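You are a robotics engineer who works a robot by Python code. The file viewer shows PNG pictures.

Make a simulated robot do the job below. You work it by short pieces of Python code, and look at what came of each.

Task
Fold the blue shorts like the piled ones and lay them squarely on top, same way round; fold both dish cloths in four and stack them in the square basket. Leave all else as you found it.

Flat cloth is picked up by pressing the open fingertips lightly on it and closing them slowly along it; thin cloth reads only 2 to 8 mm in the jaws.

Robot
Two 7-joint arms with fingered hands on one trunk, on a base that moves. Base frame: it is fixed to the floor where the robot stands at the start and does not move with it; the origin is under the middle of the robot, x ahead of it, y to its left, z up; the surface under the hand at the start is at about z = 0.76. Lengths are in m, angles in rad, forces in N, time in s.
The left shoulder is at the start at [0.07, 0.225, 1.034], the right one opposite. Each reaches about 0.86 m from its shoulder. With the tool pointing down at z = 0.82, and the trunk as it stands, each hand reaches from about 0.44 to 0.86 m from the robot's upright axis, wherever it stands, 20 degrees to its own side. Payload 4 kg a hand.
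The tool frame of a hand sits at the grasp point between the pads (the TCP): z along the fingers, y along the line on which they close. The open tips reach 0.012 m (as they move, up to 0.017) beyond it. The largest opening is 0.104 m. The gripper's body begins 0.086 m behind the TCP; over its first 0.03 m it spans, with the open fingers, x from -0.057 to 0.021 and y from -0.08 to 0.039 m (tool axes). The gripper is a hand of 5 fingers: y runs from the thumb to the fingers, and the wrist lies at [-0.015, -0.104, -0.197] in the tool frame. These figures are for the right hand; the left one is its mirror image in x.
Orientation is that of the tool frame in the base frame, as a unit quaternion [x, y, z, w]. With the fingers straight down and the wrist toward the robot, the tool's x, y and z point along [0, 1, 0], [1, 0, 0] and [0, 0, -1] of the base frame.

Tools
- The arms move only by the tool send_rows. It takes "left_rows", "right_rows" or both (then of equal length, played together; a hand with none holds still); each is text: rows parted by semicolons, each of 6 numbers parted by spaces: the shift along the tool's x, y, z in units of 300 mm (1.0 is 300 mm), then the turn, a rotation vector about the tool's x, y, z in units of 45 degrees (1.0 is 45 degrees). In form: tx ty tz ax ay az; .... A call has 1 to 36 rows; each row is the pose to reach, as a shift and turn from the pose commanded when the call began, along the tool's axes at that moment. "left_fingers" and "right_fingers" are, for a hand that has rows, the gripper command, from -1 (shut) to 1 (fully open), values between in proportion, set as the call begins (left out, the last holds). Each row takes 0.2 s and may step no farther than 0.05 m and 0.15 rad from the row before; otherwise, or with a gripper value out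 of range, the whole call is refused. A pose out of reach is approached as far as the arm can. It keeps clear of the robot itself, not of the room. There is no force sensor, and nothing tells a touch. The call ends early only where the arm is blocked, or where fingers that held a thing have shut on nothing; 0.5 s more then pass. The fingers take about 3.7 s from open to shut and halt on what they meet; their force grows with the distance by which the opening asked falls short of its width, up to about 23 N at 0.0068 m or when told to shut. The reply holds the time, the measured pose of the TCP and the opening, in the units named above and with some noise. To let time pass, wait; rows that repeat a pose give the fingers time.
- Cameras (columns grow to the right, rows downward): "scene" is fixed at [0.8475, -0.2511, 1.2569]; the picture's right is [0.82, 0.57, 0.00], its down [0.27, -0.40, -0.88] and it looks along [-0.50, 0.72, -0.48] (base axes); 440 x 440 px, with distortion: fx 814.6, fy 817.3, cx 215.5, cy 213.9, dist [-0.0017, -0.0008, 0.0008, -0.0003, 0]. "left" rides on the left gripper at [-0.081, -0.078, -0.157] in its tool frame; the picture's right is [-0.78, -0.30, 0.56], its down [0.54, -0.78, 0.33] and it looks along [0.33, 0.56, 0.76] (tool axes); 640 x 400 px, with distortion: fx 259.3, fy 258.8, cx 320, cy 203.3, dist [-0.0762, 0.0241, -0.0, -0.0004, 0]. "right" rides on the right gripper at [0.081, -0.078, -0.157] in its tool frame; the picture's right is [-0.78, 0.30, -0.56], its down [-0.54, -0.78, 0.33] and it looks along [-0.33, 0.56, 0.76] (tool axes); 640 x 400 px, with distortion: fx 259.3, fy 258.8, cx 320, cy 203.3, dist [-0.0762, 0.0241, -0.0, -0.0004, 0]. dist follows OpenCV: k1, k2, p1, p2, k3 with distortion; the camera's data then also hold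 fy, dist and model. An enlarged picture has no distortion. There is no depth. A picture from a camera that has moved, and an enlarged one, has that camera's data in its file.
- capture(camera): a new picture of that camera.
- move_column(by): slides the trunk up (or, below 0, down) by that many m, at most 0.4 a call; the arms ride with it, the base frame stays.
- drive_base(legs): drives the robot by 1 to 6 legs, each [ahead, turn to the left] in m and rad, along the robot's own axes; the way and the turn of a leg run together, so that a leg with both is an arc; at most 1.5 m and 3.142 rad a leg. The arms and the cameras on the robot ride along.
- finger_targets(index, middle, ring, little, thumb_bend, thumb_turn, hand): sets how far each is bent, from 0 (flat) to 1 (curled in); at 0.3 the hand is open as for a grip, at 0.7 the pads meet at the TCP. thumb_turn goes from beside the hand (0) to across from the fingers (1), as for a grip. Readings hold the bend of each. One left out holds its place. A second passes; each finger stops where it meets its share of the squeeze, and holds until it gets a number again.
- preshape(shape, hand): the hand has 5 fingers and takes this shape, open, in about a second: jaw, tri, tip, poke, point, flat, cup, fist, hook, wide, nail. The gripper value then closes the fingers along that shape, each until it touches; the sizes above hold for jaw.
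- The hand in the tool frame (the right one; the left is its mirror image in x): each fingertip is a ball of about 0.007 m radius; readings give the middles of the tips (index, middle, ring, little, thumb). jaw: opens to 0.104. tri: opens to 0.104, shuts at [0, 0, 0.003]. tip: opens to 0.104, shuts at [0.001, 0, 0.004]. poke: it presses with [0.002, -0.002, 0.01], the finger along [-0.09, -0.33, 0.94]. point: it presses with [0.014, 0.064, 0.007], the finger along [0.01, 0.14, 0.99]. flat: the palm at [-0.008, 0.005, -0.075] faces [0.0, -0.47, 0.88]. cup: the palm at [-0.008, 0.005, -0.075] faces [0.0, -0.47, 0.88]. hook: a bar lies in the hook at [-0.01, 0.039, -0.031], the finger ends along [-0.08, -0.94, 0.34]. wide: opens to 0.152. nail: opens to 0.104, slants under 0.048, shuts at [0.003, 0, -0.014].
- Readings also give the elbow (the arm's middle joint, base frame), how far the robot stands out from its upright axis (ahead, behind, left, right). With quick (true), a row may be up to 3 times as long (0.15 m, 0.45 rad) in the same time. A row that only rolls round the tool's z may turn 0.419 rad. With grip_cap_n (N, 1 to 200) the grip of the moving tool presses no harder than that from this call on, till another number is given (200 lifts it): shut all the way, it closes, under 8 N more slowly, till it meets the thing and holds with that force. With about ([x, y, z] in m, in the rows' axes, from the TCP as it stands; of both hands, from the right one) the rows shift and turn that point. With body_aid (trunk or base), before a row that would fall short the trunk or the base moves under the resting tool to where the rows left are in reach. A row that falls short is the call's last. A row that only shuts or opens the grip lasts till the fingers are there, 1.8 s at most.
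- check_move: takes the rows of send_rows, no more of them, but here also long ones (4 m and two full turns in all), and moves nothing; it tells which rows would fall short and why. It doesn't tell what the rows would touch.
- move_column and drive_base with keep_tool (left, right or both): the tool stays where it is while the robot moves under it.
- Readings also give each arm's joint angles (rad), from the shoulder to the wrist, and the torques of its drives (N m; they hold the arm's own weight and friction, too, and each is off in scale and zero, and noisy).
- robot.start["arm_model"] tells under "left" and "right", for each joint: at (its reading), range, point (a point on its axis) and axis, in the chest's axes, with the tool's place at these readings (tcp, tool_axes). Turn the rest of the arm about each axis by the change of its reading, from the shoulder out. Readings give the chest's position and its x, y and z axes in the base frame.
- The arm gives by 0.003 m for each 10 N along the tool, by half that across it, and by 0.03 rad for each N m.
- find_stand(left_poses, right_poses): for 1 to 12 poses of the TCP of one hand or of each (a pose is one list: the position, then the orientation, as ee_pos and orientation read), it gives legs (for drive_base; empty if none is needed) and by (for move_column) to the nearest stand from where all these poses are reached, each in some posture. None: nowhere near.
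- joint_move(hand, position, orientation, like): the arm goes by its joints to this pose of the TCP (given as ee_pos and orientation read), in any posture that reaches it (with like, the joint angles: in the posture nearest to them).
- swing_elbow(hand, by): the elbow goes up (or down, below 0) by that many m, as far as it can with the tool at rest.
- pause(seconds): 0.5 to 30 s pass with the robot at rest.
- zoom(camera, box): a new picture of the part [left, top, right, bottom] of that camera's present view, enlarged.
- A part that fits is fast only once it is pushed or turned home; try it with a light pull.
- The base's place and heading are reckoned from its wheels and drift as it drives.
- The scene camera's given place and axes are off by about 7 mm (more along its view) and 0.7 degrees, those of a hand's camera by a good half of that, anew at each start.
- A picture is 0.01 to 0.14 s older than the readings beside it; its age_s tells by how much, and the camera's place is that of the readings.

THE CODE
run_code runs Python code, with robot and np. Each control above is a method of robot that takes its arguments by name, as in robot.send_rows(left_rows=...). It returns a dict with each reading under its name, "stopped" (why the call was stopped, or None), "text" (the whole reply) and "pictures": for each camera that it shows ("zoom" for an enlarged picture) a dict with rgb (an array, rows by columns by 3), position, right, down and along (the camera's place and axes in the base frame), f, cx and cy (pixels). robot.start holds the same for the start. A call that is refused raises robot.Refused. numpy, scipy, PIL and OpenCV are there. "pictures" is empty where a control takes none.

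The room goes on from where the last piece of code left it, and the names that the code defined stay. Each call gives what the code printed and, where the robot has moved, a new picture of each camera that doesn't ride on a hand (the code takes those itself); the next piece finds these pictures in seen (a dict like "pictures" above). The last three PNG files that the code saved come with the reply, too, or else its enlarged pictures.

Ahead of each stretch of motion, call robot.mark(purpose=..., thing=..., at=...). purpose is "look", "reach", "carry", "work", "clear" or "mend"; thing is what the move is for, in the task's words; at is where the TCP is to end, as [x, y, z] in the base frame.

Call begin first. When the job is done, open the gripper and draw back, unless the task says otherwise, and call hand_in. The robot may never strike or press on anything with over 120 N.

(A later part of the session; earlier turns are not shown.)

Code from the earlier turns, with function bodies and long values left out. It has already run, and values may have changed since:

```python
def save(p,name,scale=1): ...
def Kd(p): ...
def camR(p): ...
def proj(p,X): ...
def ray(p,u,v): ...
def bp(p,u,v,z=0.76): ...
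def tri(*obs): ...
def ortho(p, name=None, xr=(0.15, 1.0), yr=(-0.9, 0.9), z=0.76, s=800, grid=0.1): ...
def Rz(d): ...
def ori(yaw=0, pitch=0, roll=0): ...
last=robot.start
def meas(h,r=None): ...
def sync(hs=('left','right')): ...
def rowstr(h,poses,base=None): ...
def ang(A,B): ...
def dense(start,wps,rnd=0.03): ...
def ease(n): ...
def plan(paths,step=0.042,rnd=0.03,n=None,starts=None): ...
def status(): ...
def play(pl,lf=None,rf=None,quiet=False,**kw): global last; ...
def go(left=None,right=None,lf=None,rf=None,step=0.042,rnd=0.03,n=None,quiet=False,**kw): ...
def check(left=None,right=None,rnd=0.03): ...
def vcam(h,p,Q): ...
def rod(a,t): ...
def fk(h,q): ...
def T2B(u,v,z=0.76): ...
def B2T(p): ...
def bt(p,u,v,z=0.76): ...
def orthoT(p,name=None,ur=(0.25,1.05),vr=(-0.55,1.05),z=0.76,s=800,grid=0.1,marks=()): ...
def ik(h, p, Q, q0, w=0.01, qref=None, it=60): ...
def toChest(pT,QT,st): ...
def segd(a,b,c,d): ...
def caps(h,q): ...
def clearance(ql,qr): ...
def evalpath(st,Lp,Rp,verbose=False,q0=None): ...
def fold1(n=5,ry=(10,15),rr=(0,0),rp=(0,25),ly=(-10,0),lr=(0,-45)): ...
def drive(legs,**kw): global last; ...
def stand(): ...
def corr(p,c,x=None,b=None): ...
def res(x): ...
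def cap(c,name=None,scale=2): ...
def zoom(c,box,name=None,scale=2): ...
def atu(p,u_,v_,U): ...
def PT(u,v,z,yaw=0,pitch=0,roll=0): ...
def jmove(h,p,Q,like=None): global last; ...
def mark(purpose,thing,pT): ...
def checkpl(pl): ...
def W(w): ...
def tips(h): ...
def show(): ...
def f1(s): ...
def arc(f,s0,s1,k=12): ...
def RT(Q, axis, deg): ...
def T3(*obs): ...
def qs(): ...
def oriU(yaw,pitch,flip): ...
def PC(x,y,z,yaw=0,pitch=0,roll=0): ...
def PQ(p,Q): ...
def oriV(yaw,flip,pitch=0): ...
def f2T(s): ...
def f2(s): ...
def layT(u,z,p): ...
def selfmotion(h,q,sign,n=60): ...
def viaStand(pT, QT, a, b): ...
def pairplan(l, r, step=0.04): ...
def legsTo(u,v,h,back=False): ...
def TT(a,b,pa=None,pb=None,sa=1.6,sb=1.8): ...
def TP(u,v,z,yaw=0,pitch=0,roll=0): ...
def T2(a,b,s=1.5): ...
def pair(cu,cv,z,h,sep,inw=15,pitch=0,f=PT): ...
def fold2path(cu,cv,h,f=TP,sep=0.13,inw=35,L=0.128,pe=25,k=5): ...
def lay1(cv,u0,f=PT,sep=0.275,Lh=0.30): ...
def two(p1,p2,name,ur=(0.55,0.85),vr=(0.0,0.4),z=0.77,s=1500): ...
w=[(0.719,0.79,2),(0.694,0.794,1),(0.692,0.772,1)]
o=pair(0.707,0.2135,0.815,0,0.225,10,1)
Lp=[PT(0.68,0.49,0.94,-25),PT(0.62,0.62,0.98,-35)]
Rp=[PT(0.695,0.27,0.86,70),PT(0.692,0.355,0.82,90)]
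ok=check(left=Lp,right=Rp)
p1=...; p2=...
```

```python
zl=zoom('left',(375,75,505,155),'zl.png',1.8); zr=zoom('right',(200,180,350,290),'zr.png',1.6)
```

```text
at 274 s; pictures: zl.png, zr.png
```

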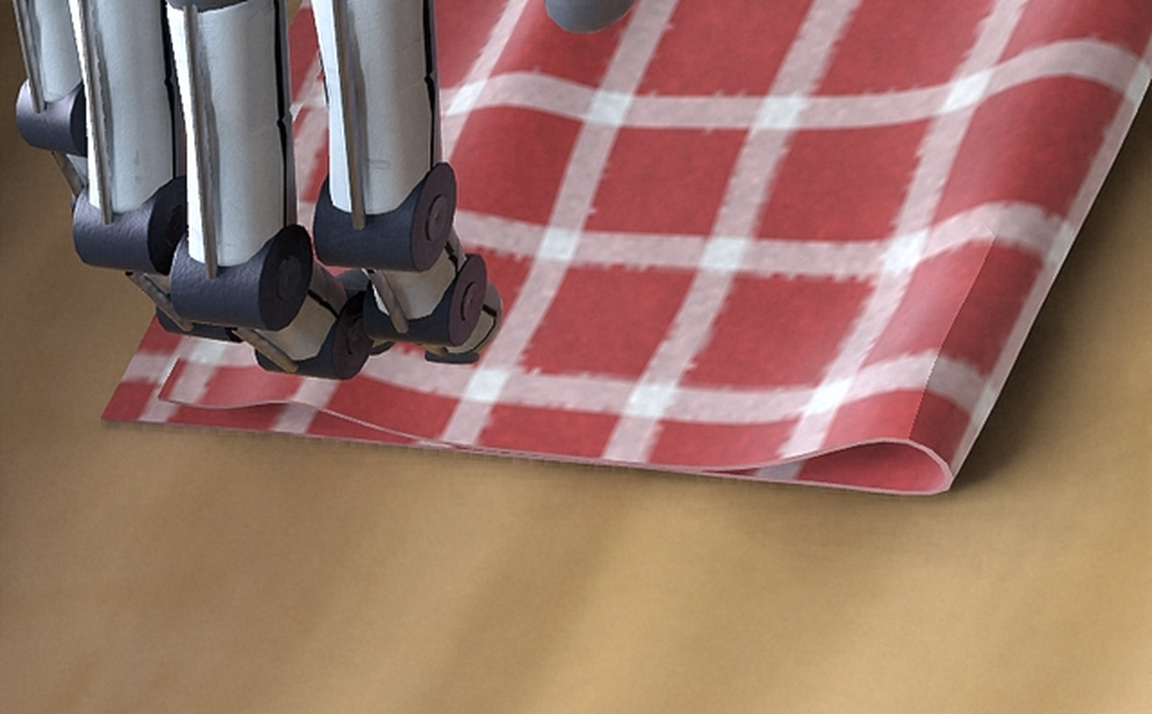

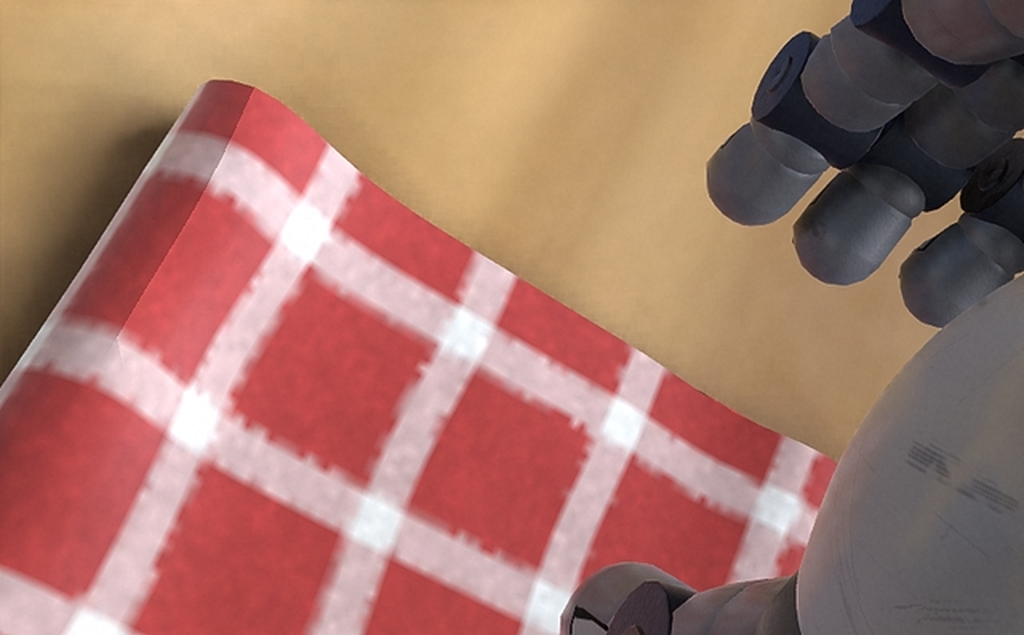

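```python
mark('reach','red dish cloth',(0.702,0.340,0.7712))
go(right=[PT(0.702,0.359,0.795,91,-1),PT(0.702,0.359,0.7712,91,-1)],rf=W(0.04),step=0.02,rnd=0.01,quiet=True); show()
z0=zoom('right',(200,180,380,310),'z0.png',1.6)
play({'right':[PT(0.702,0.359-0.019*min(1,k/7),0.7712,91,-1) for k in range(1,9)]},rf=-1,grip_cap_n=10,quiet=True); show()
zr=zoom('right',(200,180,380,310),'zr.png',1.6); zl=zoom('left',(375,75,505,155),'zl.png',1.8)
```

```text
left T [0.6199 0.619  0.9803] w 0.0401 bend [0.54, 0.54, 0.54, 0.54, 0.55, 1.0] tq [12.63, -3.1, 6.81, -1.0, -0.07, 0.74, 0.14]
   tips [[-0.0066, 0.0264, 0.0042], [0.0109, 0.0273, 0.0043], [0.0289, 0.0274, 0.0002], [0.0423, 0.0301, -0.012], [-0.0005, -0.0276, 0.003]]
   tipz [0.969  0.969  0.9732 0.9855 0.9703]
right T [0.7024 0.3591 0.7727] w 0.0405 bend [0.55, 0.54, 0.55, 0.54, 0.54, 1.0] tq [25.79, -1.4, 3.95, 1.35, 0.34, 0.3, -0.11]
   tips [[0.006, 0.0266, 0.0037], [-0.0117, 0.0283, 0.0037], [-0.0283, 0.0289, 0.0001], [-0.0434, 0.0303, -0.0123], [-0.0002, -0.0275, 0.0031]]
   tipz [0.7616 0.7617 0.7654 0.7778 0.7629]
left T [0.6198 0.6194 0.9802] w 0.0401 bend [0.54, 0.54, 0.54, 0.54, 0.55, 1.0] tq [12.89, -3.31, 7.31, -1.47, -0.02, 0.61, 0.06]
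   tips [[-0.0066, 0.0264, 0.0042], [0.0109, 0.0273, 0.0043], [0.0289, 0.0274, 0.0002], [0.0423, 0.0301, -0.012], [-0.0005, -0.0276, 0.003]]
   tipz [0.969  0.9689 0.9731 0.9853 0.9702]
right T [0.7021 0.3408 0.7739] w 0.0 bend [0.69, 0.69, 0.71, 0.72, 0.7, 1.0] tq [23.31, -0.42, 3.76, 1.26, -0.06, 0.05, -0.05]
   tips [[0.0063, 0.0039, 0.0045], [-0.0112, 0.006, 0.0056], [-0.0275, 0.0017, 0.0009], [-0.0431, 0.0023, -0.0114], [0.0003, -0.0126, 0.0042]]
   tipz [0.7623 0.7612 0.766  0.7783 0.7629]
at 278 s; pictures: scene, z0.png, zr.png, zl.png
```

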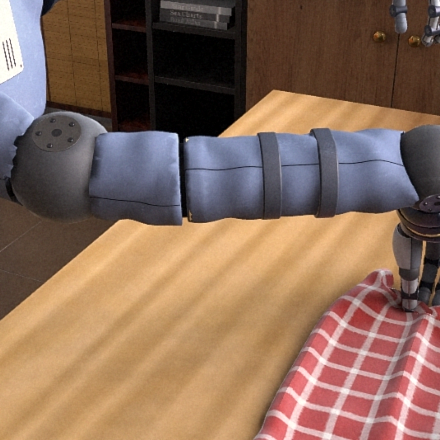

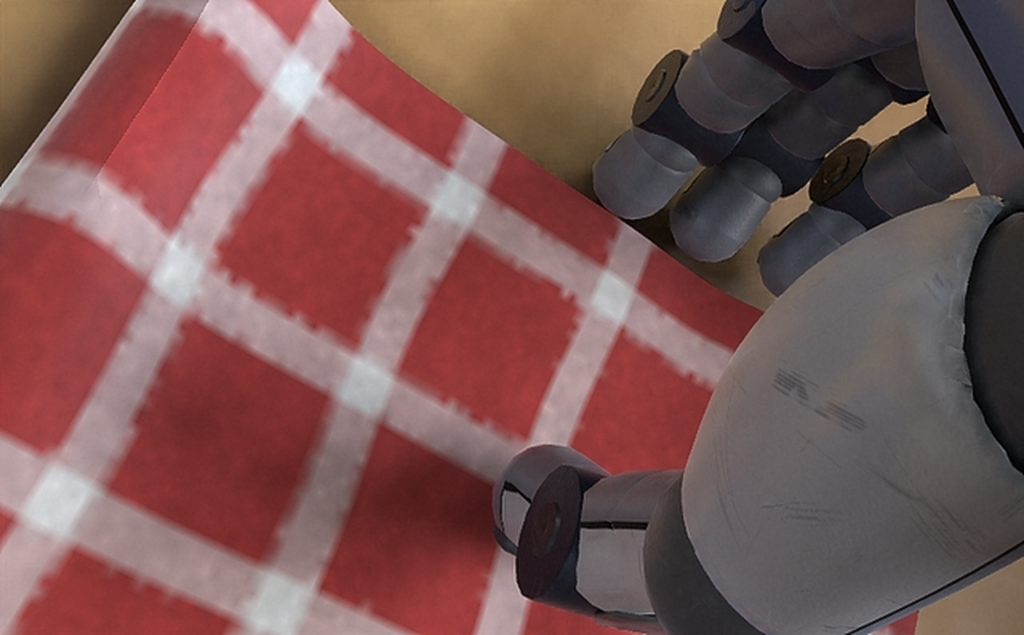

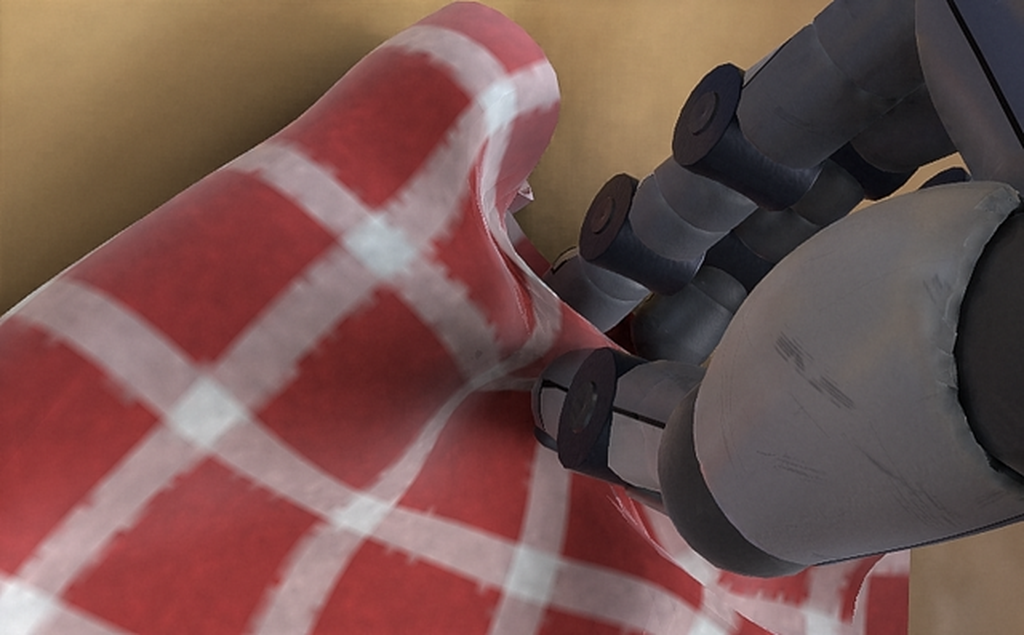

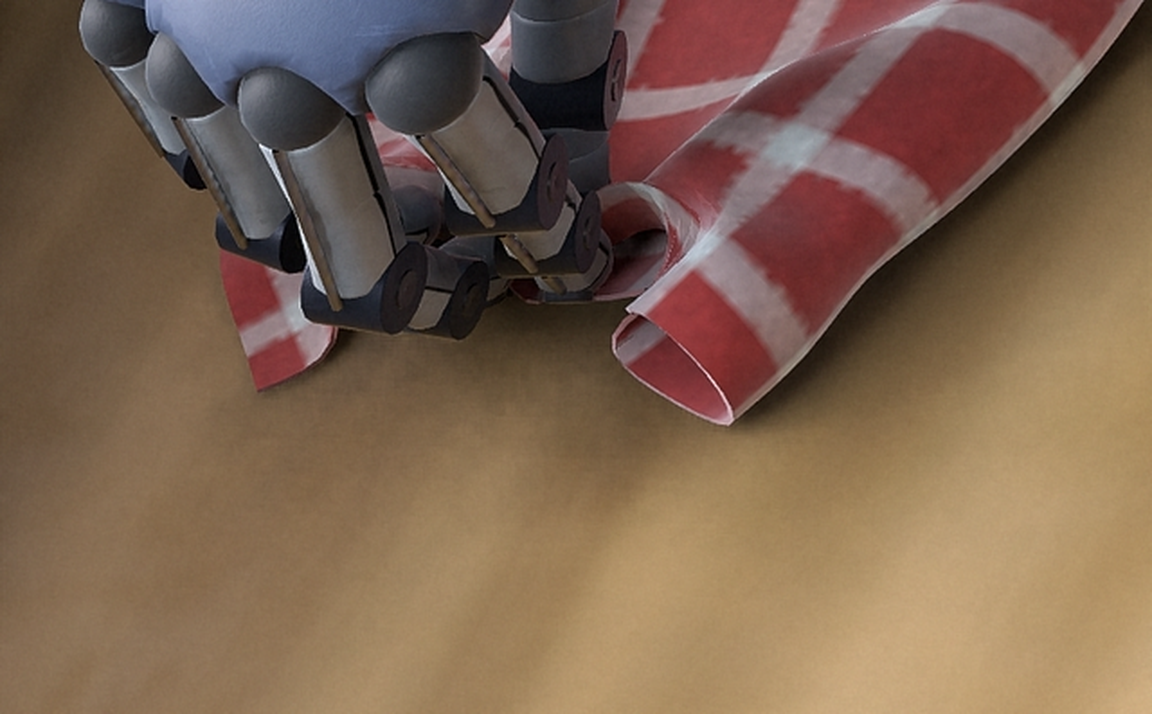

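```python
mark('work','red dish cloth',(0.702,0.325,0.825))
go(right=[PT(0.702,0.338,0.795,91,-1),PT(0.702,0.325,0.825,91,0)],step=0.02,quiet=True); show()
zr=cap('right','r.png',1.5); zl=zoom('left',(365,45,515,150),'zl.png',1.8); zs=zoom('scene',(280,180,440,340),'zs.png',2)
```

```text
left T [0.6204 0.619  0.98  ] w 0.0401 bend [0.54, 0.54, 0.54, 0.54, 0.55, 1.0] tq [12.57, -2.72, 6.95, -1.02, -0.04, 0.58, 0.04]
   tips [[-0.0066, 0.0264, 0.0042], [0.0109, 0.0273, 0.0043], [0.0289, 0.0274, 0.0002], [0.0423, 0.0301, -0.012], [-0.0005, -0.0276, 0.003]]
   tipz [0.9687 0.9687 0.9728 0.9851 0.9701]
right T [0.7024 0.3243 0.8246] w 0.0 bend [0.69, 0.7, 0.72, 0.72, 0.69, 1.0] tq [28.79, -1.38, 5.86, 1.91, 0.45, 0.43, -0.02]
   tips [[0.0051, 0.0041, 0.0043], [-0.0105, 0.0041, 0.0045], [-0.0282, -0.0007, 0.0003], [-0.0432, 0.0011, -0.0121], [0.0002, -0.0099, 0.0031]]
   tipz [0.8133 0.8131 0.8173 0.8296 0.8145]
at 280 s; pictures: scene, r.png, zl.png, zs.png
```

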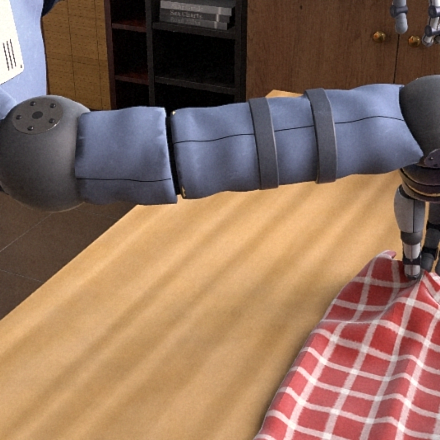

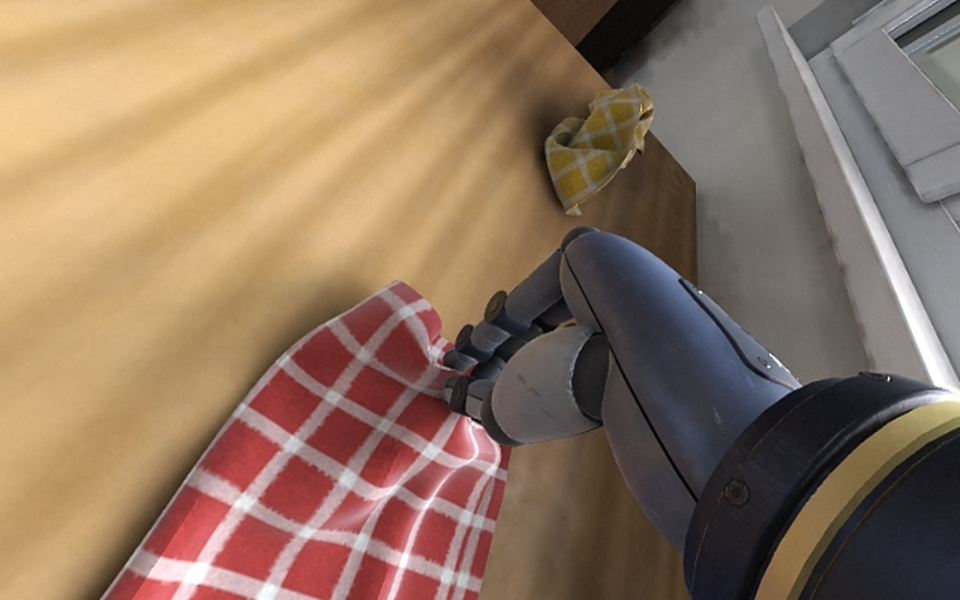

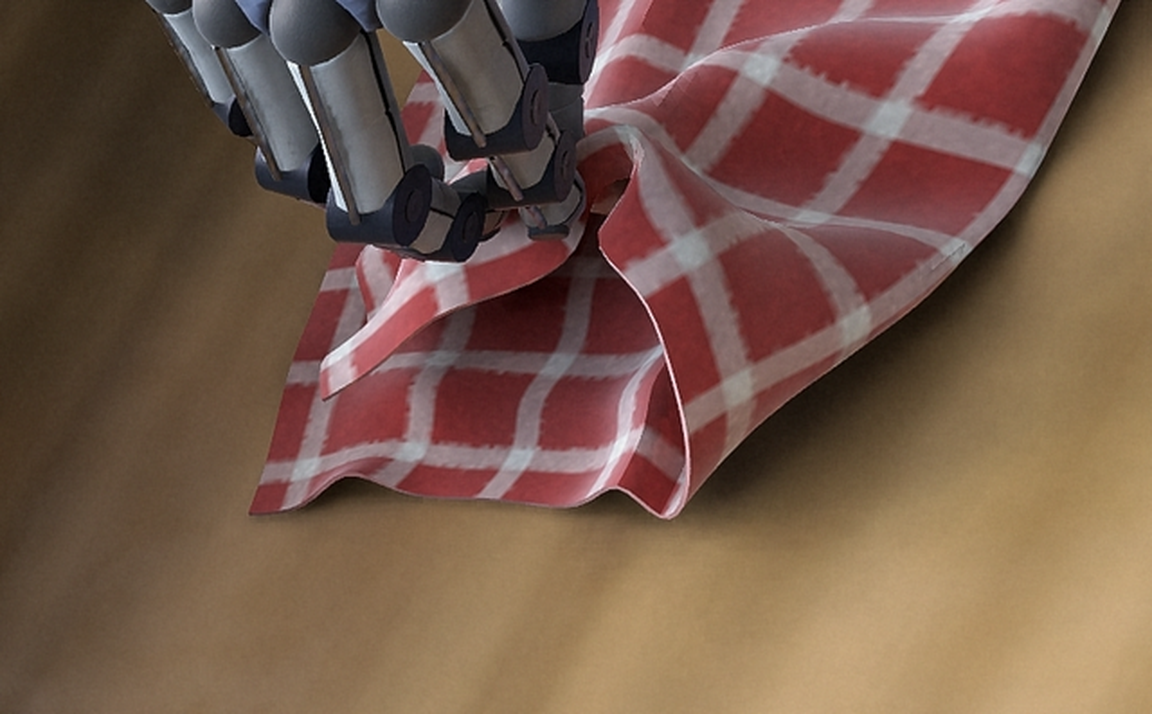

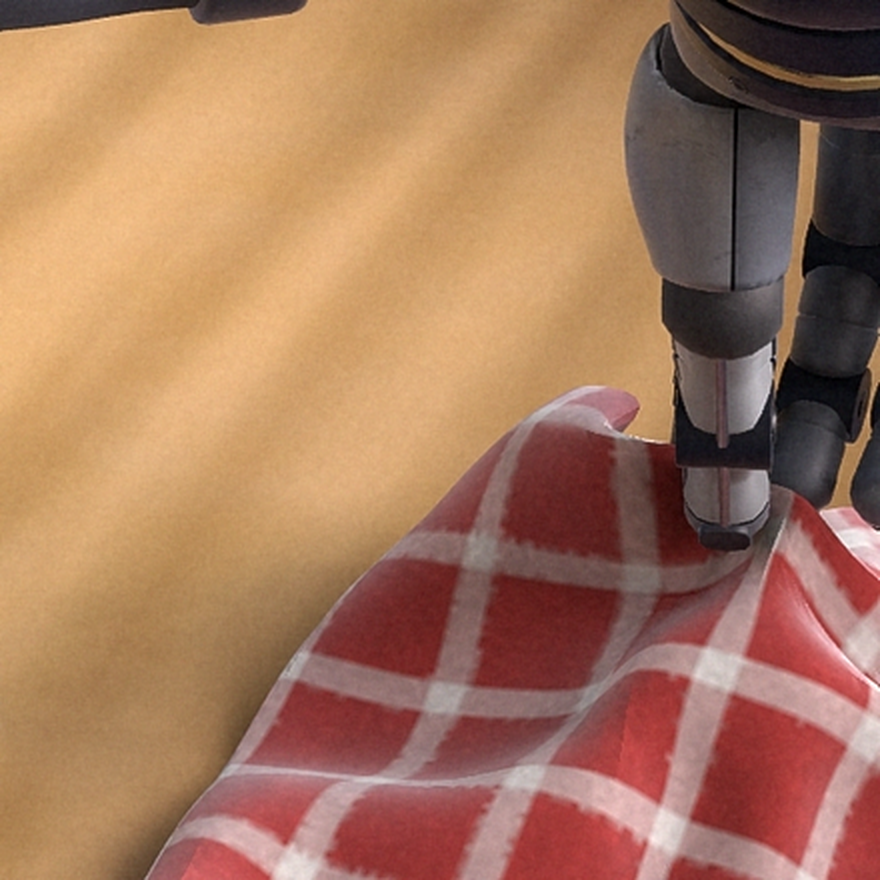

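```python
mark('mend','red dish cloth',(0.702,0.366,0.774))
go(right=[PT(0.701,0.340,0.795,91,0),PT(0.701,0.341,0.7735,91,0)],step=0.02,quiet=True)
play({'right':[PT(0.701,0.341+0.027*min(1,k/9),0.7735,91,0) for k in range(1,11)]},rf=W(0.058),quiet=True); show()
zr=zoom('right',(180,160,400,330),'zr.png',1.6); zl=zoom('left',(375,70,515,160),'zl.png',1.8)
```

```text
left T [0.6204 0.6194 0.9798] w 0.0401 bend [0.54, 0.54, 0.54, 0.54, 0.55, 1.0] tq [13.03, -2.7, 7.28, -1.49, 0.01, 0.64, 0.09]
   tips [[-0.0066, 0.0264, 0.0042], [0.0109, 0.0273, 0.0043], [0.0289, 0.0274, 0.0002], [0.0423, 0.0301, -0.012], [-0.0005, -0.0276, 0.003]]
   tipz [0.9685 0.9685 0.9726 0.9849 0.9699]
right T [0.7016 0.3675 0.7733] w 0.0575 bend [0.48, 0.48, 0.48, 0.48, 0.48, 0.99] tq [27.77, -1.22, 4.56, 2.63, 0.51, 0.46, 0.08]
   tips [[0.0055, 0.0359, 0.0033], [-0.0112, 0.0351, 0.0038], [-0.028, 0.0363, 0.0004], [-0.0418, 0.039, -0.012], [0.0, -0.0372, 0.0034]]
   tipz [0.7632 0.7626 0.766  0.7784 0.7627]
at 283 s; pictures: scene, zr.png, zl.png
```

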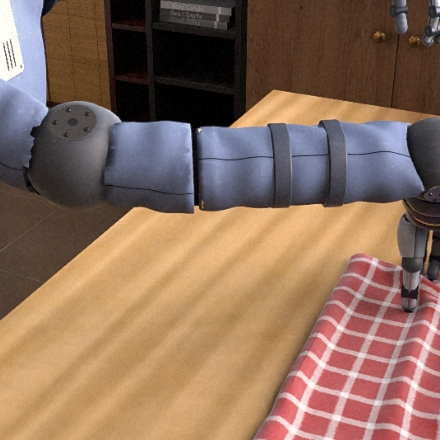

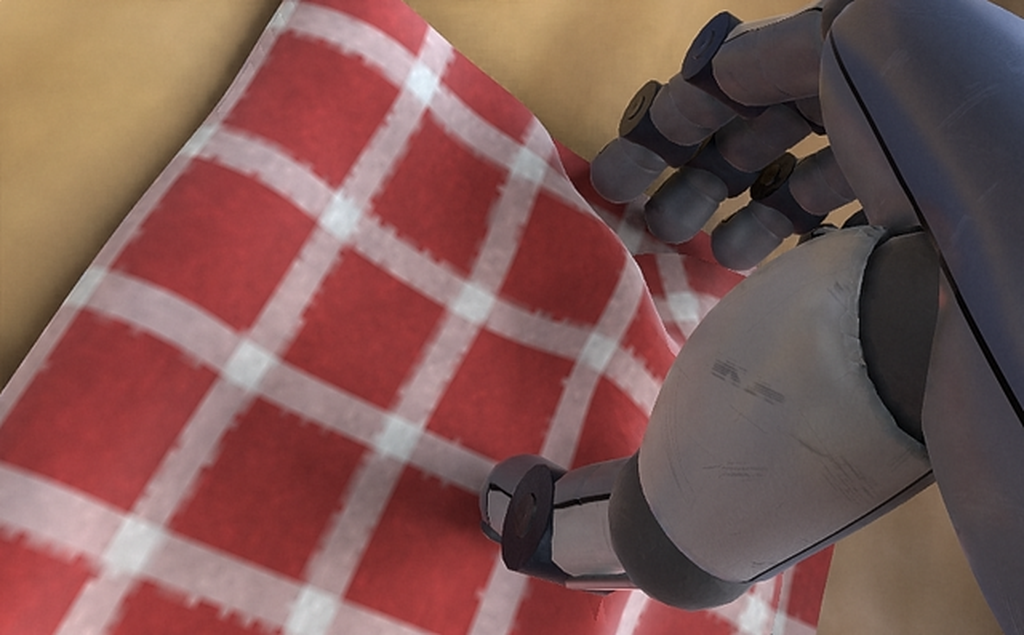

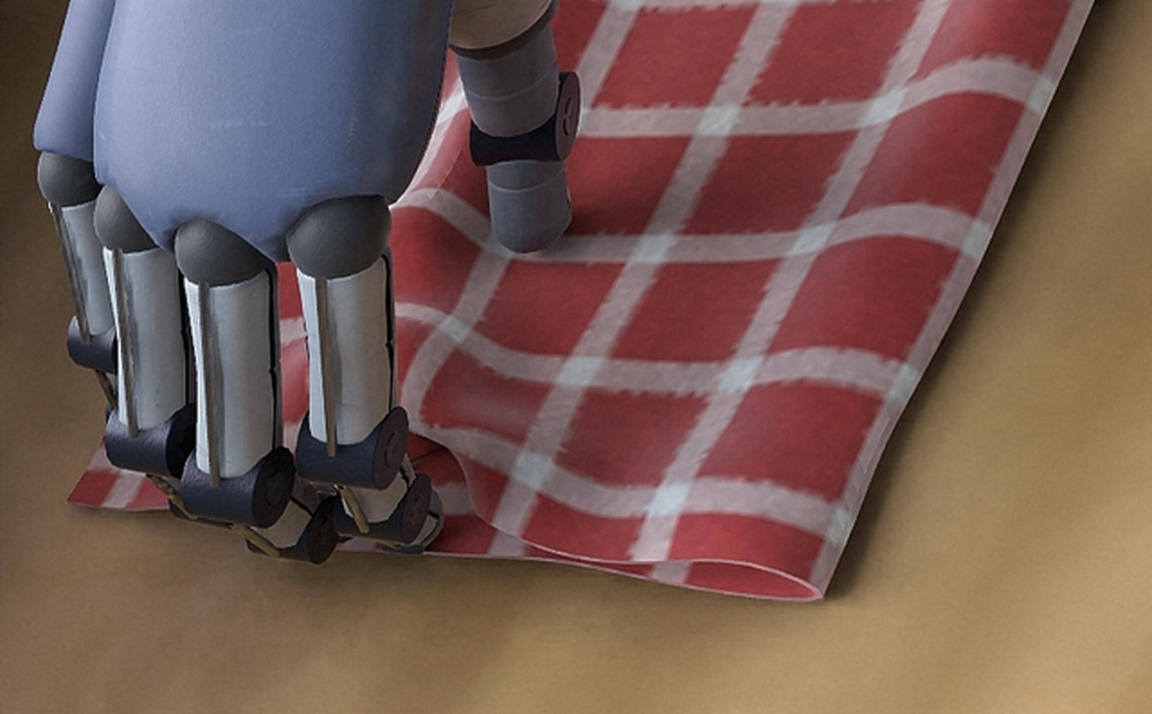

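```python
mark('mend','red dish cloth',(0.701,0.353,0.7708))
play({'right':[PT(0.701,0.3675+0.0075*k/3,0.7735+0.001*k/3,91,-3*k/3) for k in (1,2,3)]+[PT(0.701,0.375,0.7725,91,0),PT(0.701,0.375,0.7708,91,1.5)]},rf=W(0.043),quiet=True); show()
z0=zoom('right',(180,160,400,330),'z0.png',1.6)
play({'right':[PT(0.701,0.375-0.0205*min(1,k/7.5),0.7708,91,1.5) for k in range(1,10)]},rf=-1,grip_cap_n=12,quiet=True); show()
zr=zoom('right',(180,160,400,330),'zr.png',1.6); zl=zoom('left',(375,70,515,160),'zl.png',1.8)
```

```text
left T [0.62   0.6189 0.9803] w 0.0401 bend [0.54, 0.54, 0.54, 0.54, 0.55, 1.0] tq [12.89, -2.88, 7.12, -1.08, -0.08, 0.64, 0.06]
   tips [[-0.0066, 0.0264, 0.0042], [0.0109, 0.0273, 0.0043], [0.0289, 0.0274, 0.0002], [0.0423, 0.0301, -0.012], [-0.0005, -0.0276, 0.003]]
   tipz [0.969  0.969  0.9732 0.9855 0.9703]
right T [0.7014 0.3737 0.7727] w 0.0338 bend [0.59, 0.58, 0.61, 0.6, 0.58, 1.0] tq [24.78, -1.63, 4.26, 1.03, 0.3, 0.16, -0.03]
   tips [[0.0055, 0.0218, 0.0035], [-0.0115, 0.0247, 0.0032], [-0.0282, 0.0196, -0.0003], [-0.043, 0.0221, -0.0119], [0.0004, -0.0199, 0.0026]]
   tipz [0.7627 0.7632 0.7666 0.7783 0.7626]
left T [0.62   0.6191 0.9801] w 0.0401 bend [0.54, 0.54, 0.54, 0.54, 0.55, 1.0] tq [12.9, -2.75, 7.03, -1.17, -0.1, 0.64, 0.08]
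   tips [[-0.0066, 0.0264, 0.0042], [0.0109, 0.0273, 0.0043], [0.0289, 0.0274, 0.0002], [0.0423, 0.0301, -0.012], [-0.0005, -0.0276, 0.003]]
   tipz [0.9688 0.9688 0.9729 0.9852 0.9702]
right T [0.7012 0.3544 0.7717] w 0.0094 bend [0.69, 0.68, 0.7, 0.7, 0.67, 1.0] tq [26.36, -0.99, 3.82, 1.36, 0.23, 0.3, -0.08]
   tips [[0.0064, 0.0094, 0.0028], [-0.0103, 0.0101, 0.0027], [-0.0277, 0.0068, 0.0001], [-0.0418, 0.0088, -0.0112], [0.0019, -0.0031, 0.0008]]
   tipz [0.7621 0.7623 0.7649 0.7762 0.7638]
at 287 s; pictures: scene, z0.png, zr.png, zl.png
```

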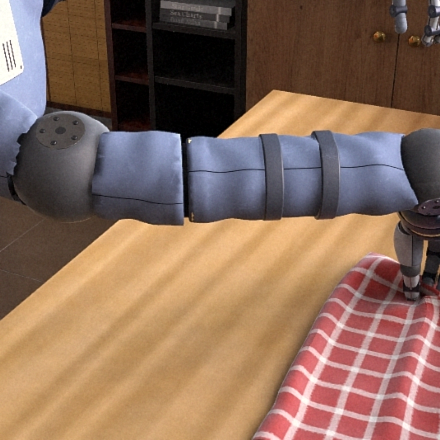

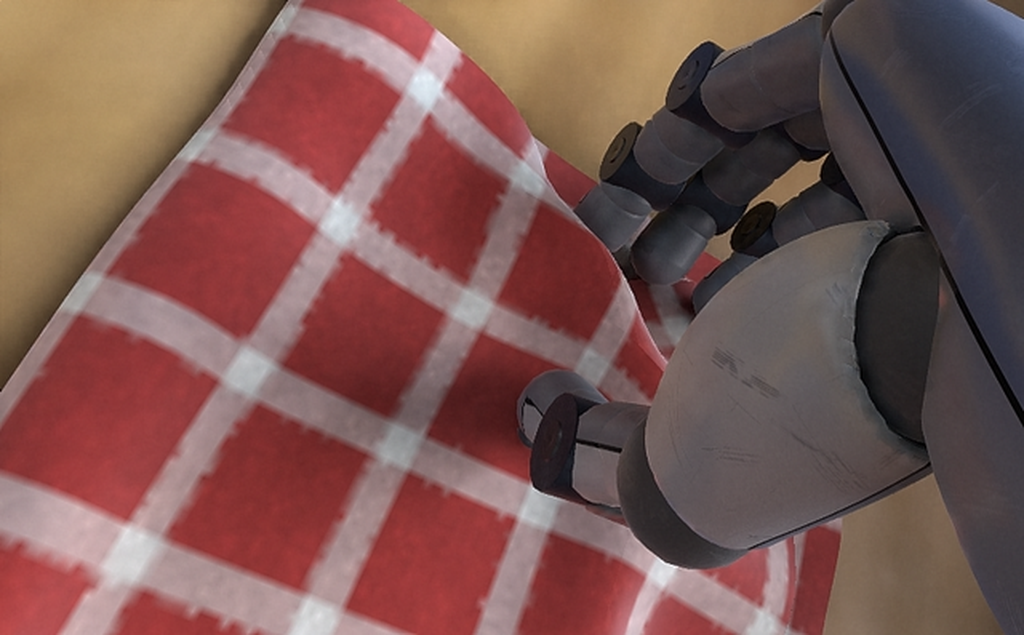

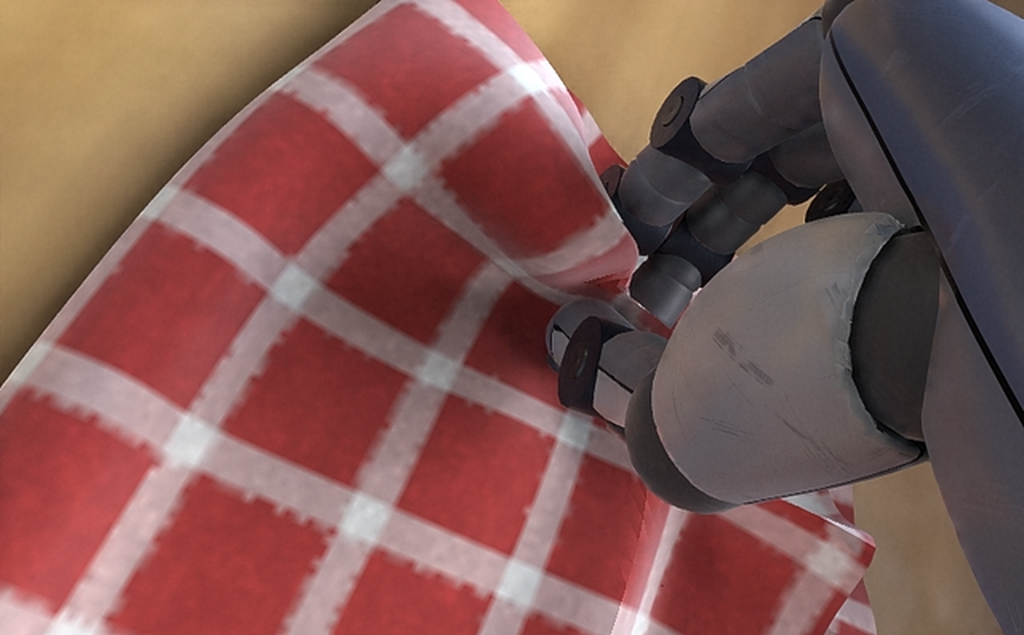

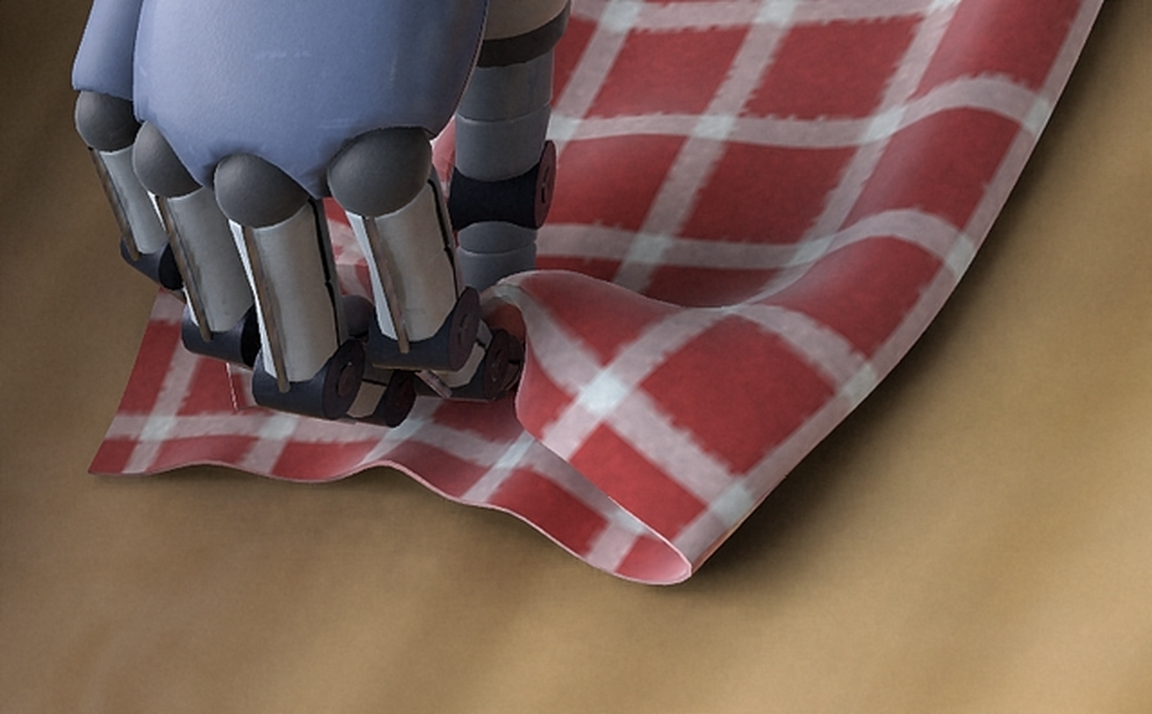

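```python
mark('mend','red dish cloth',(0.701,0.383,0.774))
rows=[]
for k in range(1,11):
    f=min(1,k/9); half=0.005+0.028*f; p=1.5+2.5*min(1,k/3)
    rows.append(PT(0.701,0.350+half,0.7715+half*np.sin(np.radians(p)),91,p))
play({'right':rows},rf=W(0.052),quiet=True); show()
zr=zoom('right',(180,160,400,330),'zr.png',1.6); zl=zoom('left',(375,70,515,160),'zl.png',1.8); zs=zoom('scene',(300,200,440,340),'zs.png',2)
```

```text
left T [0.62   0.6191 0.9802] w 0.0401 bend [0.54, 0.54, 0.54, 0.54, 0.55, 1.0] tq [13.13, -3.01, 7.29, -1.44, -0.03, 0.63, 0.07]
   tips [[-0.0066, 0.0264, 0.0042], [0.0109, 0.0273, 0.0043], [0.0289, 0.0274, 0.0002], [0.0423, 0.0301, -0.012], [-0.0005, -0.0276, 0.003]]
   tipz [0.9689 0.9689 0.973  0.9853 0.9703]
right T [0.7014 0.3814 0.7754] w 0.0512 bend [0.5, 0.5, 0.5, 0.5, 0.51, 1.0] tq [25.33, -1.83, 4.3, 2.09, 0.54, 0.44, -0.05]
   tips [[0.0064, 0.033, 0.0042], [-0.011, 0.0338, 0.0041], [-0.0277, 0.0335, 0.001], [-0.0432, 0.0351, -0.0116], [0.0003, -0.0323, 0.0037]]
   tipz [0.7663 0.7665 0.7695 0.7822 0.7626]
at 289 s; pictures: scene, zr.png, zl.png, zs.png
```

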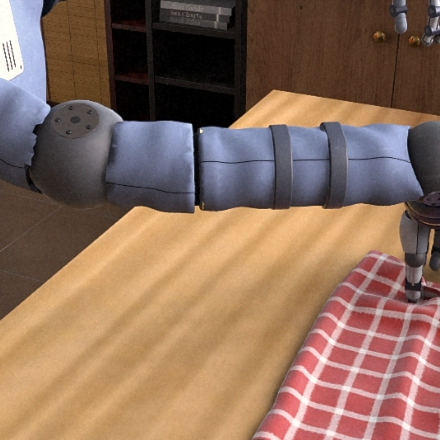

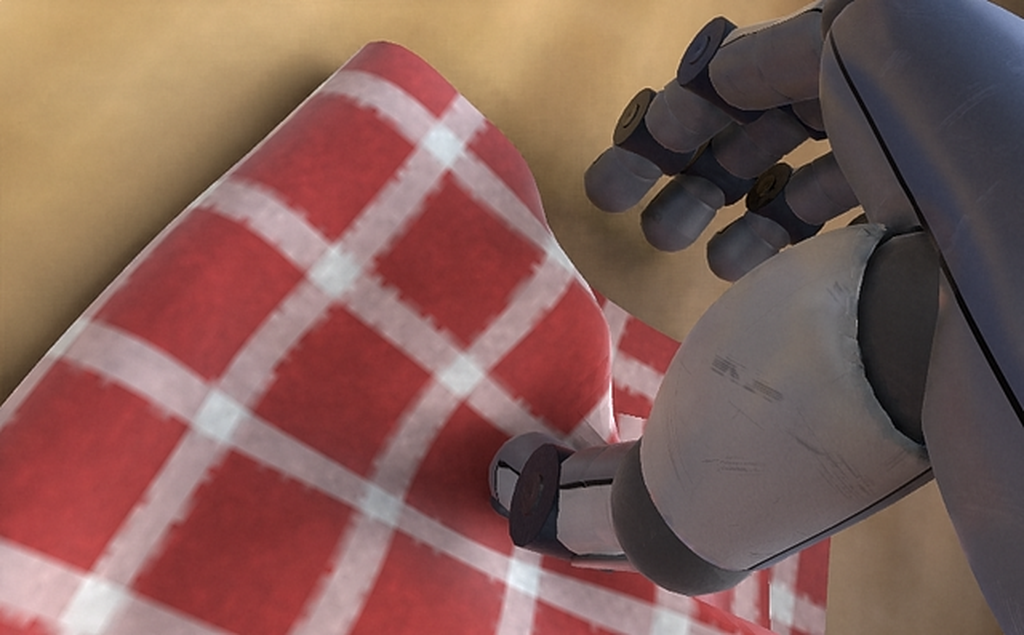

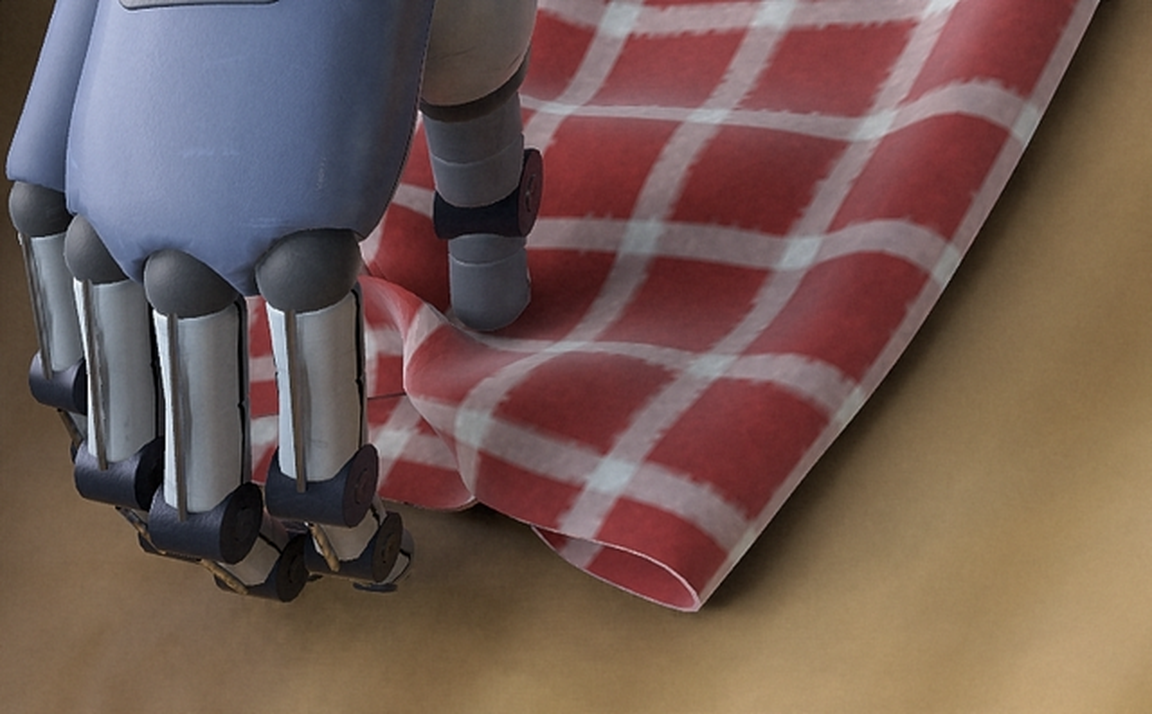

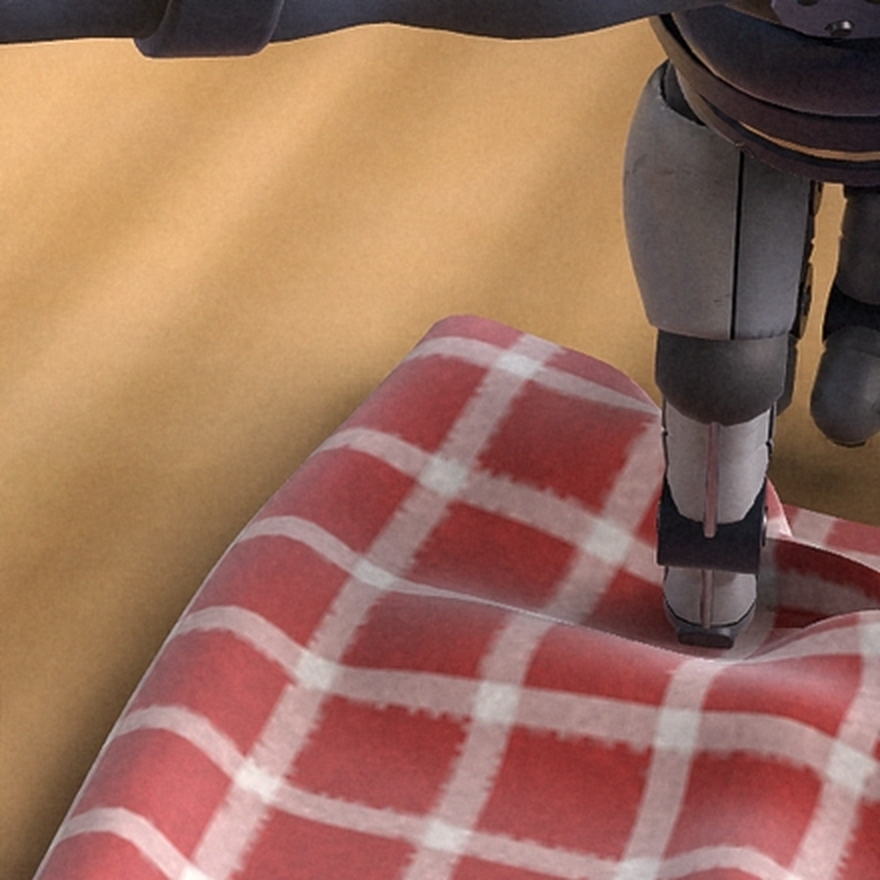

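```python
def curve3(pa,ca,sa,pb,cb,sb,n=60):
    cb=np.array(cb,float); t=np.linspace(0,len(cb)-1,n); C=np.stack([np.interp(t,range(len(cb)),cb[:,i]) for i in (0,1)],1)
    for a in ca:
        r=[tri((pa,a[0]/sa,a[1]/sa),(pb,b[0]/sb,b[1]/sb)) for b in C]; i=int(np.argmin([max(e) for X,e in r]))
        print(a,np.round(C[i]),np.round(B2T(r[i][0]),4),'%.4f'%max(r[i][1]))
zl2=zoom('left',(415,115,475,160),'zl2.png',1.8); zr2=zoom('right',(260,180,350,260),'zr2.png',1.6)
print('bottom'); curve3(zl,[(475,500),(450,508),(420,507),(385,499)],1.8,zr,[(560,262),(600,292),(620,308),(650,327),(680,345)],1.6)
print('top'); curve3(zl,[(640,560),(570,533),(480,503),(460,450),(405,390),(420,310)],1.8,zr,[(380,42),(420,58),(470,105),(520,160),(548,225),(580,275),(605,320),(612,380),(615,430)],1.6)
print([np.round(bt(zl,x/1.8,y/1.8,0.762),3) for x,y in [(700,610),(620,588),(560,555),(535,528),(475,500),(430,508),(380,498)]])
print(tips('right'))
```

```text
bottom
(475, 500) [560. 262.] [0.688  0.3928 0.7617] 0.0019
(450, 508) [560. 262.] [0.691  0.3947 0.7596] 0.0001
(420, 507) [582. 278.] [0.6978 0.395  0.7585] 0.0001
(385, 499) [611. 301.] [0.7065 0.3943 0.7583] 0.0001
top
(640, 560) [431.  68.] [0.6436 0.407  0.7744] 0.0002
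(570, 533) [485. 122.] [0.6585 0.4038 0.7743] 0.0002
(480, 503) [546. 221.] [0.6816 0.3967 0.7673] 0.0003
(460, 450) [576. 269.] [0.6896 0.3878 0.7716] 0.0003
(405, 390) [613. 396.] [0.7112 0.3713 0.7644] 0.0000
(420, 310) [615. 430.] [0.7089 0.3598 0.7763] 0.0013
[array([0.634, 0.409, 0.762]), array([0.65 , 0.407, 0.762]), array([0.664, 0.402, 0.762]), array([0.671, 0.397, 0.762]), array([0.686, 0.393, 0.762]), array([0.694, 0.397, 0.762]), array([0.706, 0.396, 0.762])]
[[0.6945 0.4145 0.7733]
 [0.7119 0.4155 0.7735]
 [0.7286 0.4153 0.7765]
 [0.7441 0.4164 0.7892]
 [0.7017 0.3494 0.7696]]
at 289 s; pictures: zl2.png, zr2.png
```

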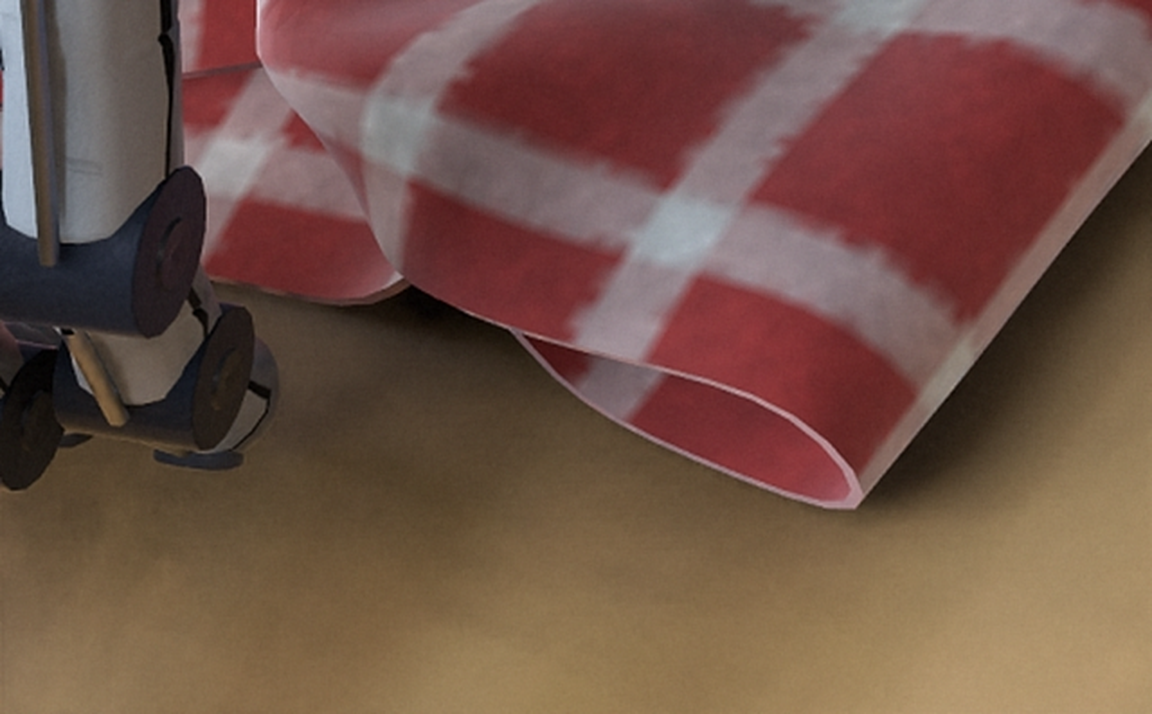

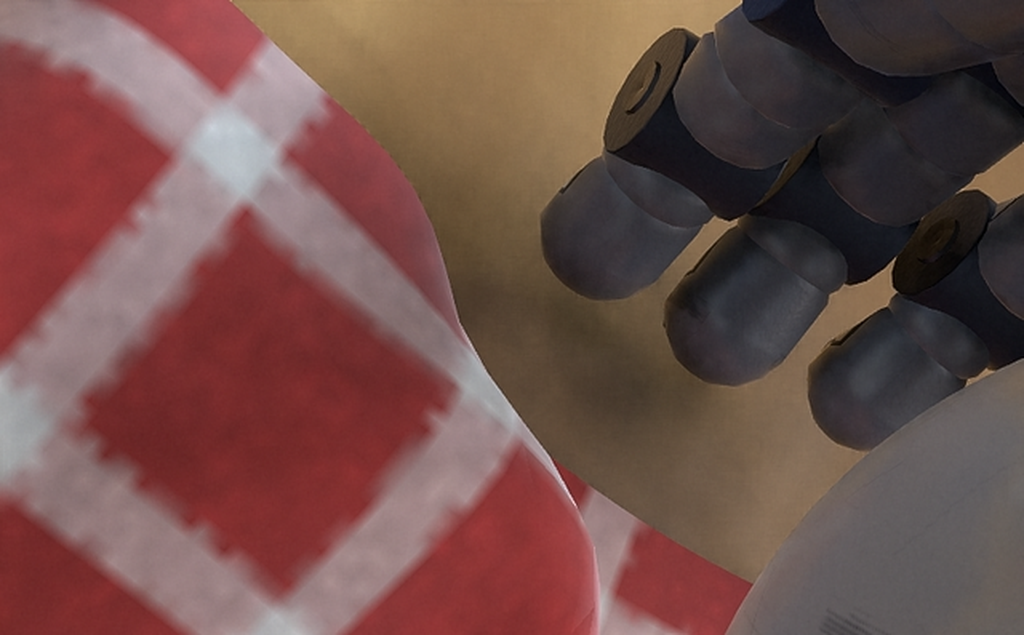

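```python
print(np.round(bt(zl2,222/1.8,405/1.8,0.7733),4),'index true',tips('right')[0])
print([np.round(bt(zl2,x/1.8,y/1.8,0.7625),4) for x,y in [(620,425),(520,335),(410,285),(350,300)]])
def aboutThumb(T,yaw,pitch,half,roll=0,h='right',zc=0.003):
    Q=ori(yaw,pitch,roll); p=np.array(T)-Q@np.array([0,-half,zc]); return PQ(p,Q)
T=(0.7017,0.3494,0.768)
Rp=[aboutThumb(T,102,2,0.0325),aboutThumb(T,113,-0.5,0.0325)]
print(B2T(Rp[-1][0]))
ok=check(right=Rp,rnd=0.001)
```

```text
[0.6917 0.4159 0.7733] index true [0.6945 0.4145 0.7733]
[array([0.6579, 0.4051, 0.7625]), array([0.6714, 0.3973, 0.7625]), array([0.6845, 0.3938, 0.7625]), array([0.6897, 0.3965, 0.7625])]
[0.689  0.3793 0.7707]
right hand would fall short: row 3, 4, 5 (row 3: the arm is stretched; short by 0.003 m and 0.105 rad; no clear posture reaches the last pose from here; it does with the base 0.1 m ahead and 0.0 to the left; it does with the tool turned by [0.279, -0.436, 0.0] rad about the base axes; with body_aid the robot looks for a place from which the rows are in reach)
right fingertips at the last pose, as now bent (base frame): [[0.6, 0.506, 0.766], [0.614, 0.515, 0.766], [0.628, 0.525, 0.769], [0.64, 0.534, 0.782], [0.639, 0.454, 0.768]]
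at 289 s; pictures: scene
```

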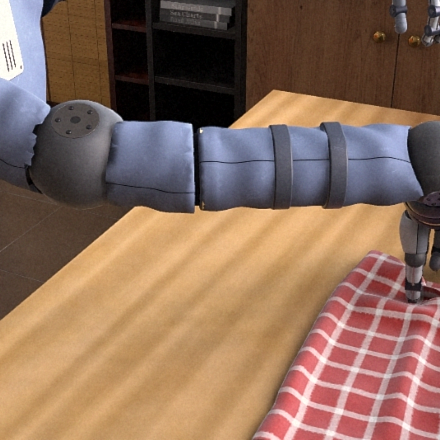

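```python
def tipT(pose,x): return B2T(pose[0]+pose[1]@np.array(x))
Rp=[aboutThumb(T,101,2.5,0.0325,-6),aboutThumb(T,112,1.2,0.0325,-11)]
print([np.round(tipT(Rp[-1],x),4) for x in last['right_fingertips']])
ok=check(right=Rp,rnd=0.001)
if 'every row is in reach' in ok['text']:
    mark('mend','red dish cloth',B2T(Rp[-1][0]))
    go(right=Rp,rnd=0.001,n=5,quiet=True); show(); print(tips('right'))
    zr=zoom('right',(180,160,400,330),'zr.png',1.6); zl=zoom('left',(405,105,495,170),'zl.png',1.8)
```

```text
[array([0.6713, 0.4078, 0.7669]), array([0.6868, 0.4149, 0.7704]), array([0.7016, 0.4205, 0.7766]), array([0.713 , 0.4265, 0.792 ]), array([0.7015, 0.3495, 0.7673])]
every row is in reach
right fingertips at the last pose, as now bent (base frame): [[0.601, 0.507, 0.767], [0.615, 0.515, 0.77], [0.629, 0.524, 0.777], [0.639, 0.531, 0.792], [0.639, 0.454, 0.768]]
left T [0.6199 0.6194 0.9802] w 0.0401 bend [0.54, 0.54, 0.54, 0.54, 0.55, 1.0] tq [13.09, -3.27, 7.01, -1.46, -0.05, 0.64, 0.1]
   tips [[-0.0066, 0.0264, 0.0042], [0.0109, 0.0273, 0.0043], [0.0289, 0.0274, 0.0002], [0.0423, 0.0301, -0.012], [-0.0005, -0.0276, 0.003]]
   tipz [0.9689 0.9689 0.973  0.9853 0.9703]
right T [0.6889 0.3789 0.7735] w 0.0517 bend [0.5, 0.5, 0.5, 0.5, 0.5, 1.0] tq [25.57, -0.76, 4.35, 0.56, 0.15, 0.28, -0.04]
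   tips [[0.0064, 0.033, 0.0042], [-0.011, 0.0338, 0.0041], [-0.0277, 0.0335, 0.001], [-0.0432, 0.0351, -0.0116], [-0.0009, -0.0325, 0.0024]]
   tipz [0.7617 0.7652 0.7714 0.7868 0.7638]
[[0.6713 0.4074 0.7687]
 [0.6869 0.4146 0.7722]
 [0.7016 0.4202 0.7784]
 [0.713  0.4262 0.7938]
 [0.7024 0.3493 0.7708]]
at 291 s; pictures: scene, zr.png, zl.png
```

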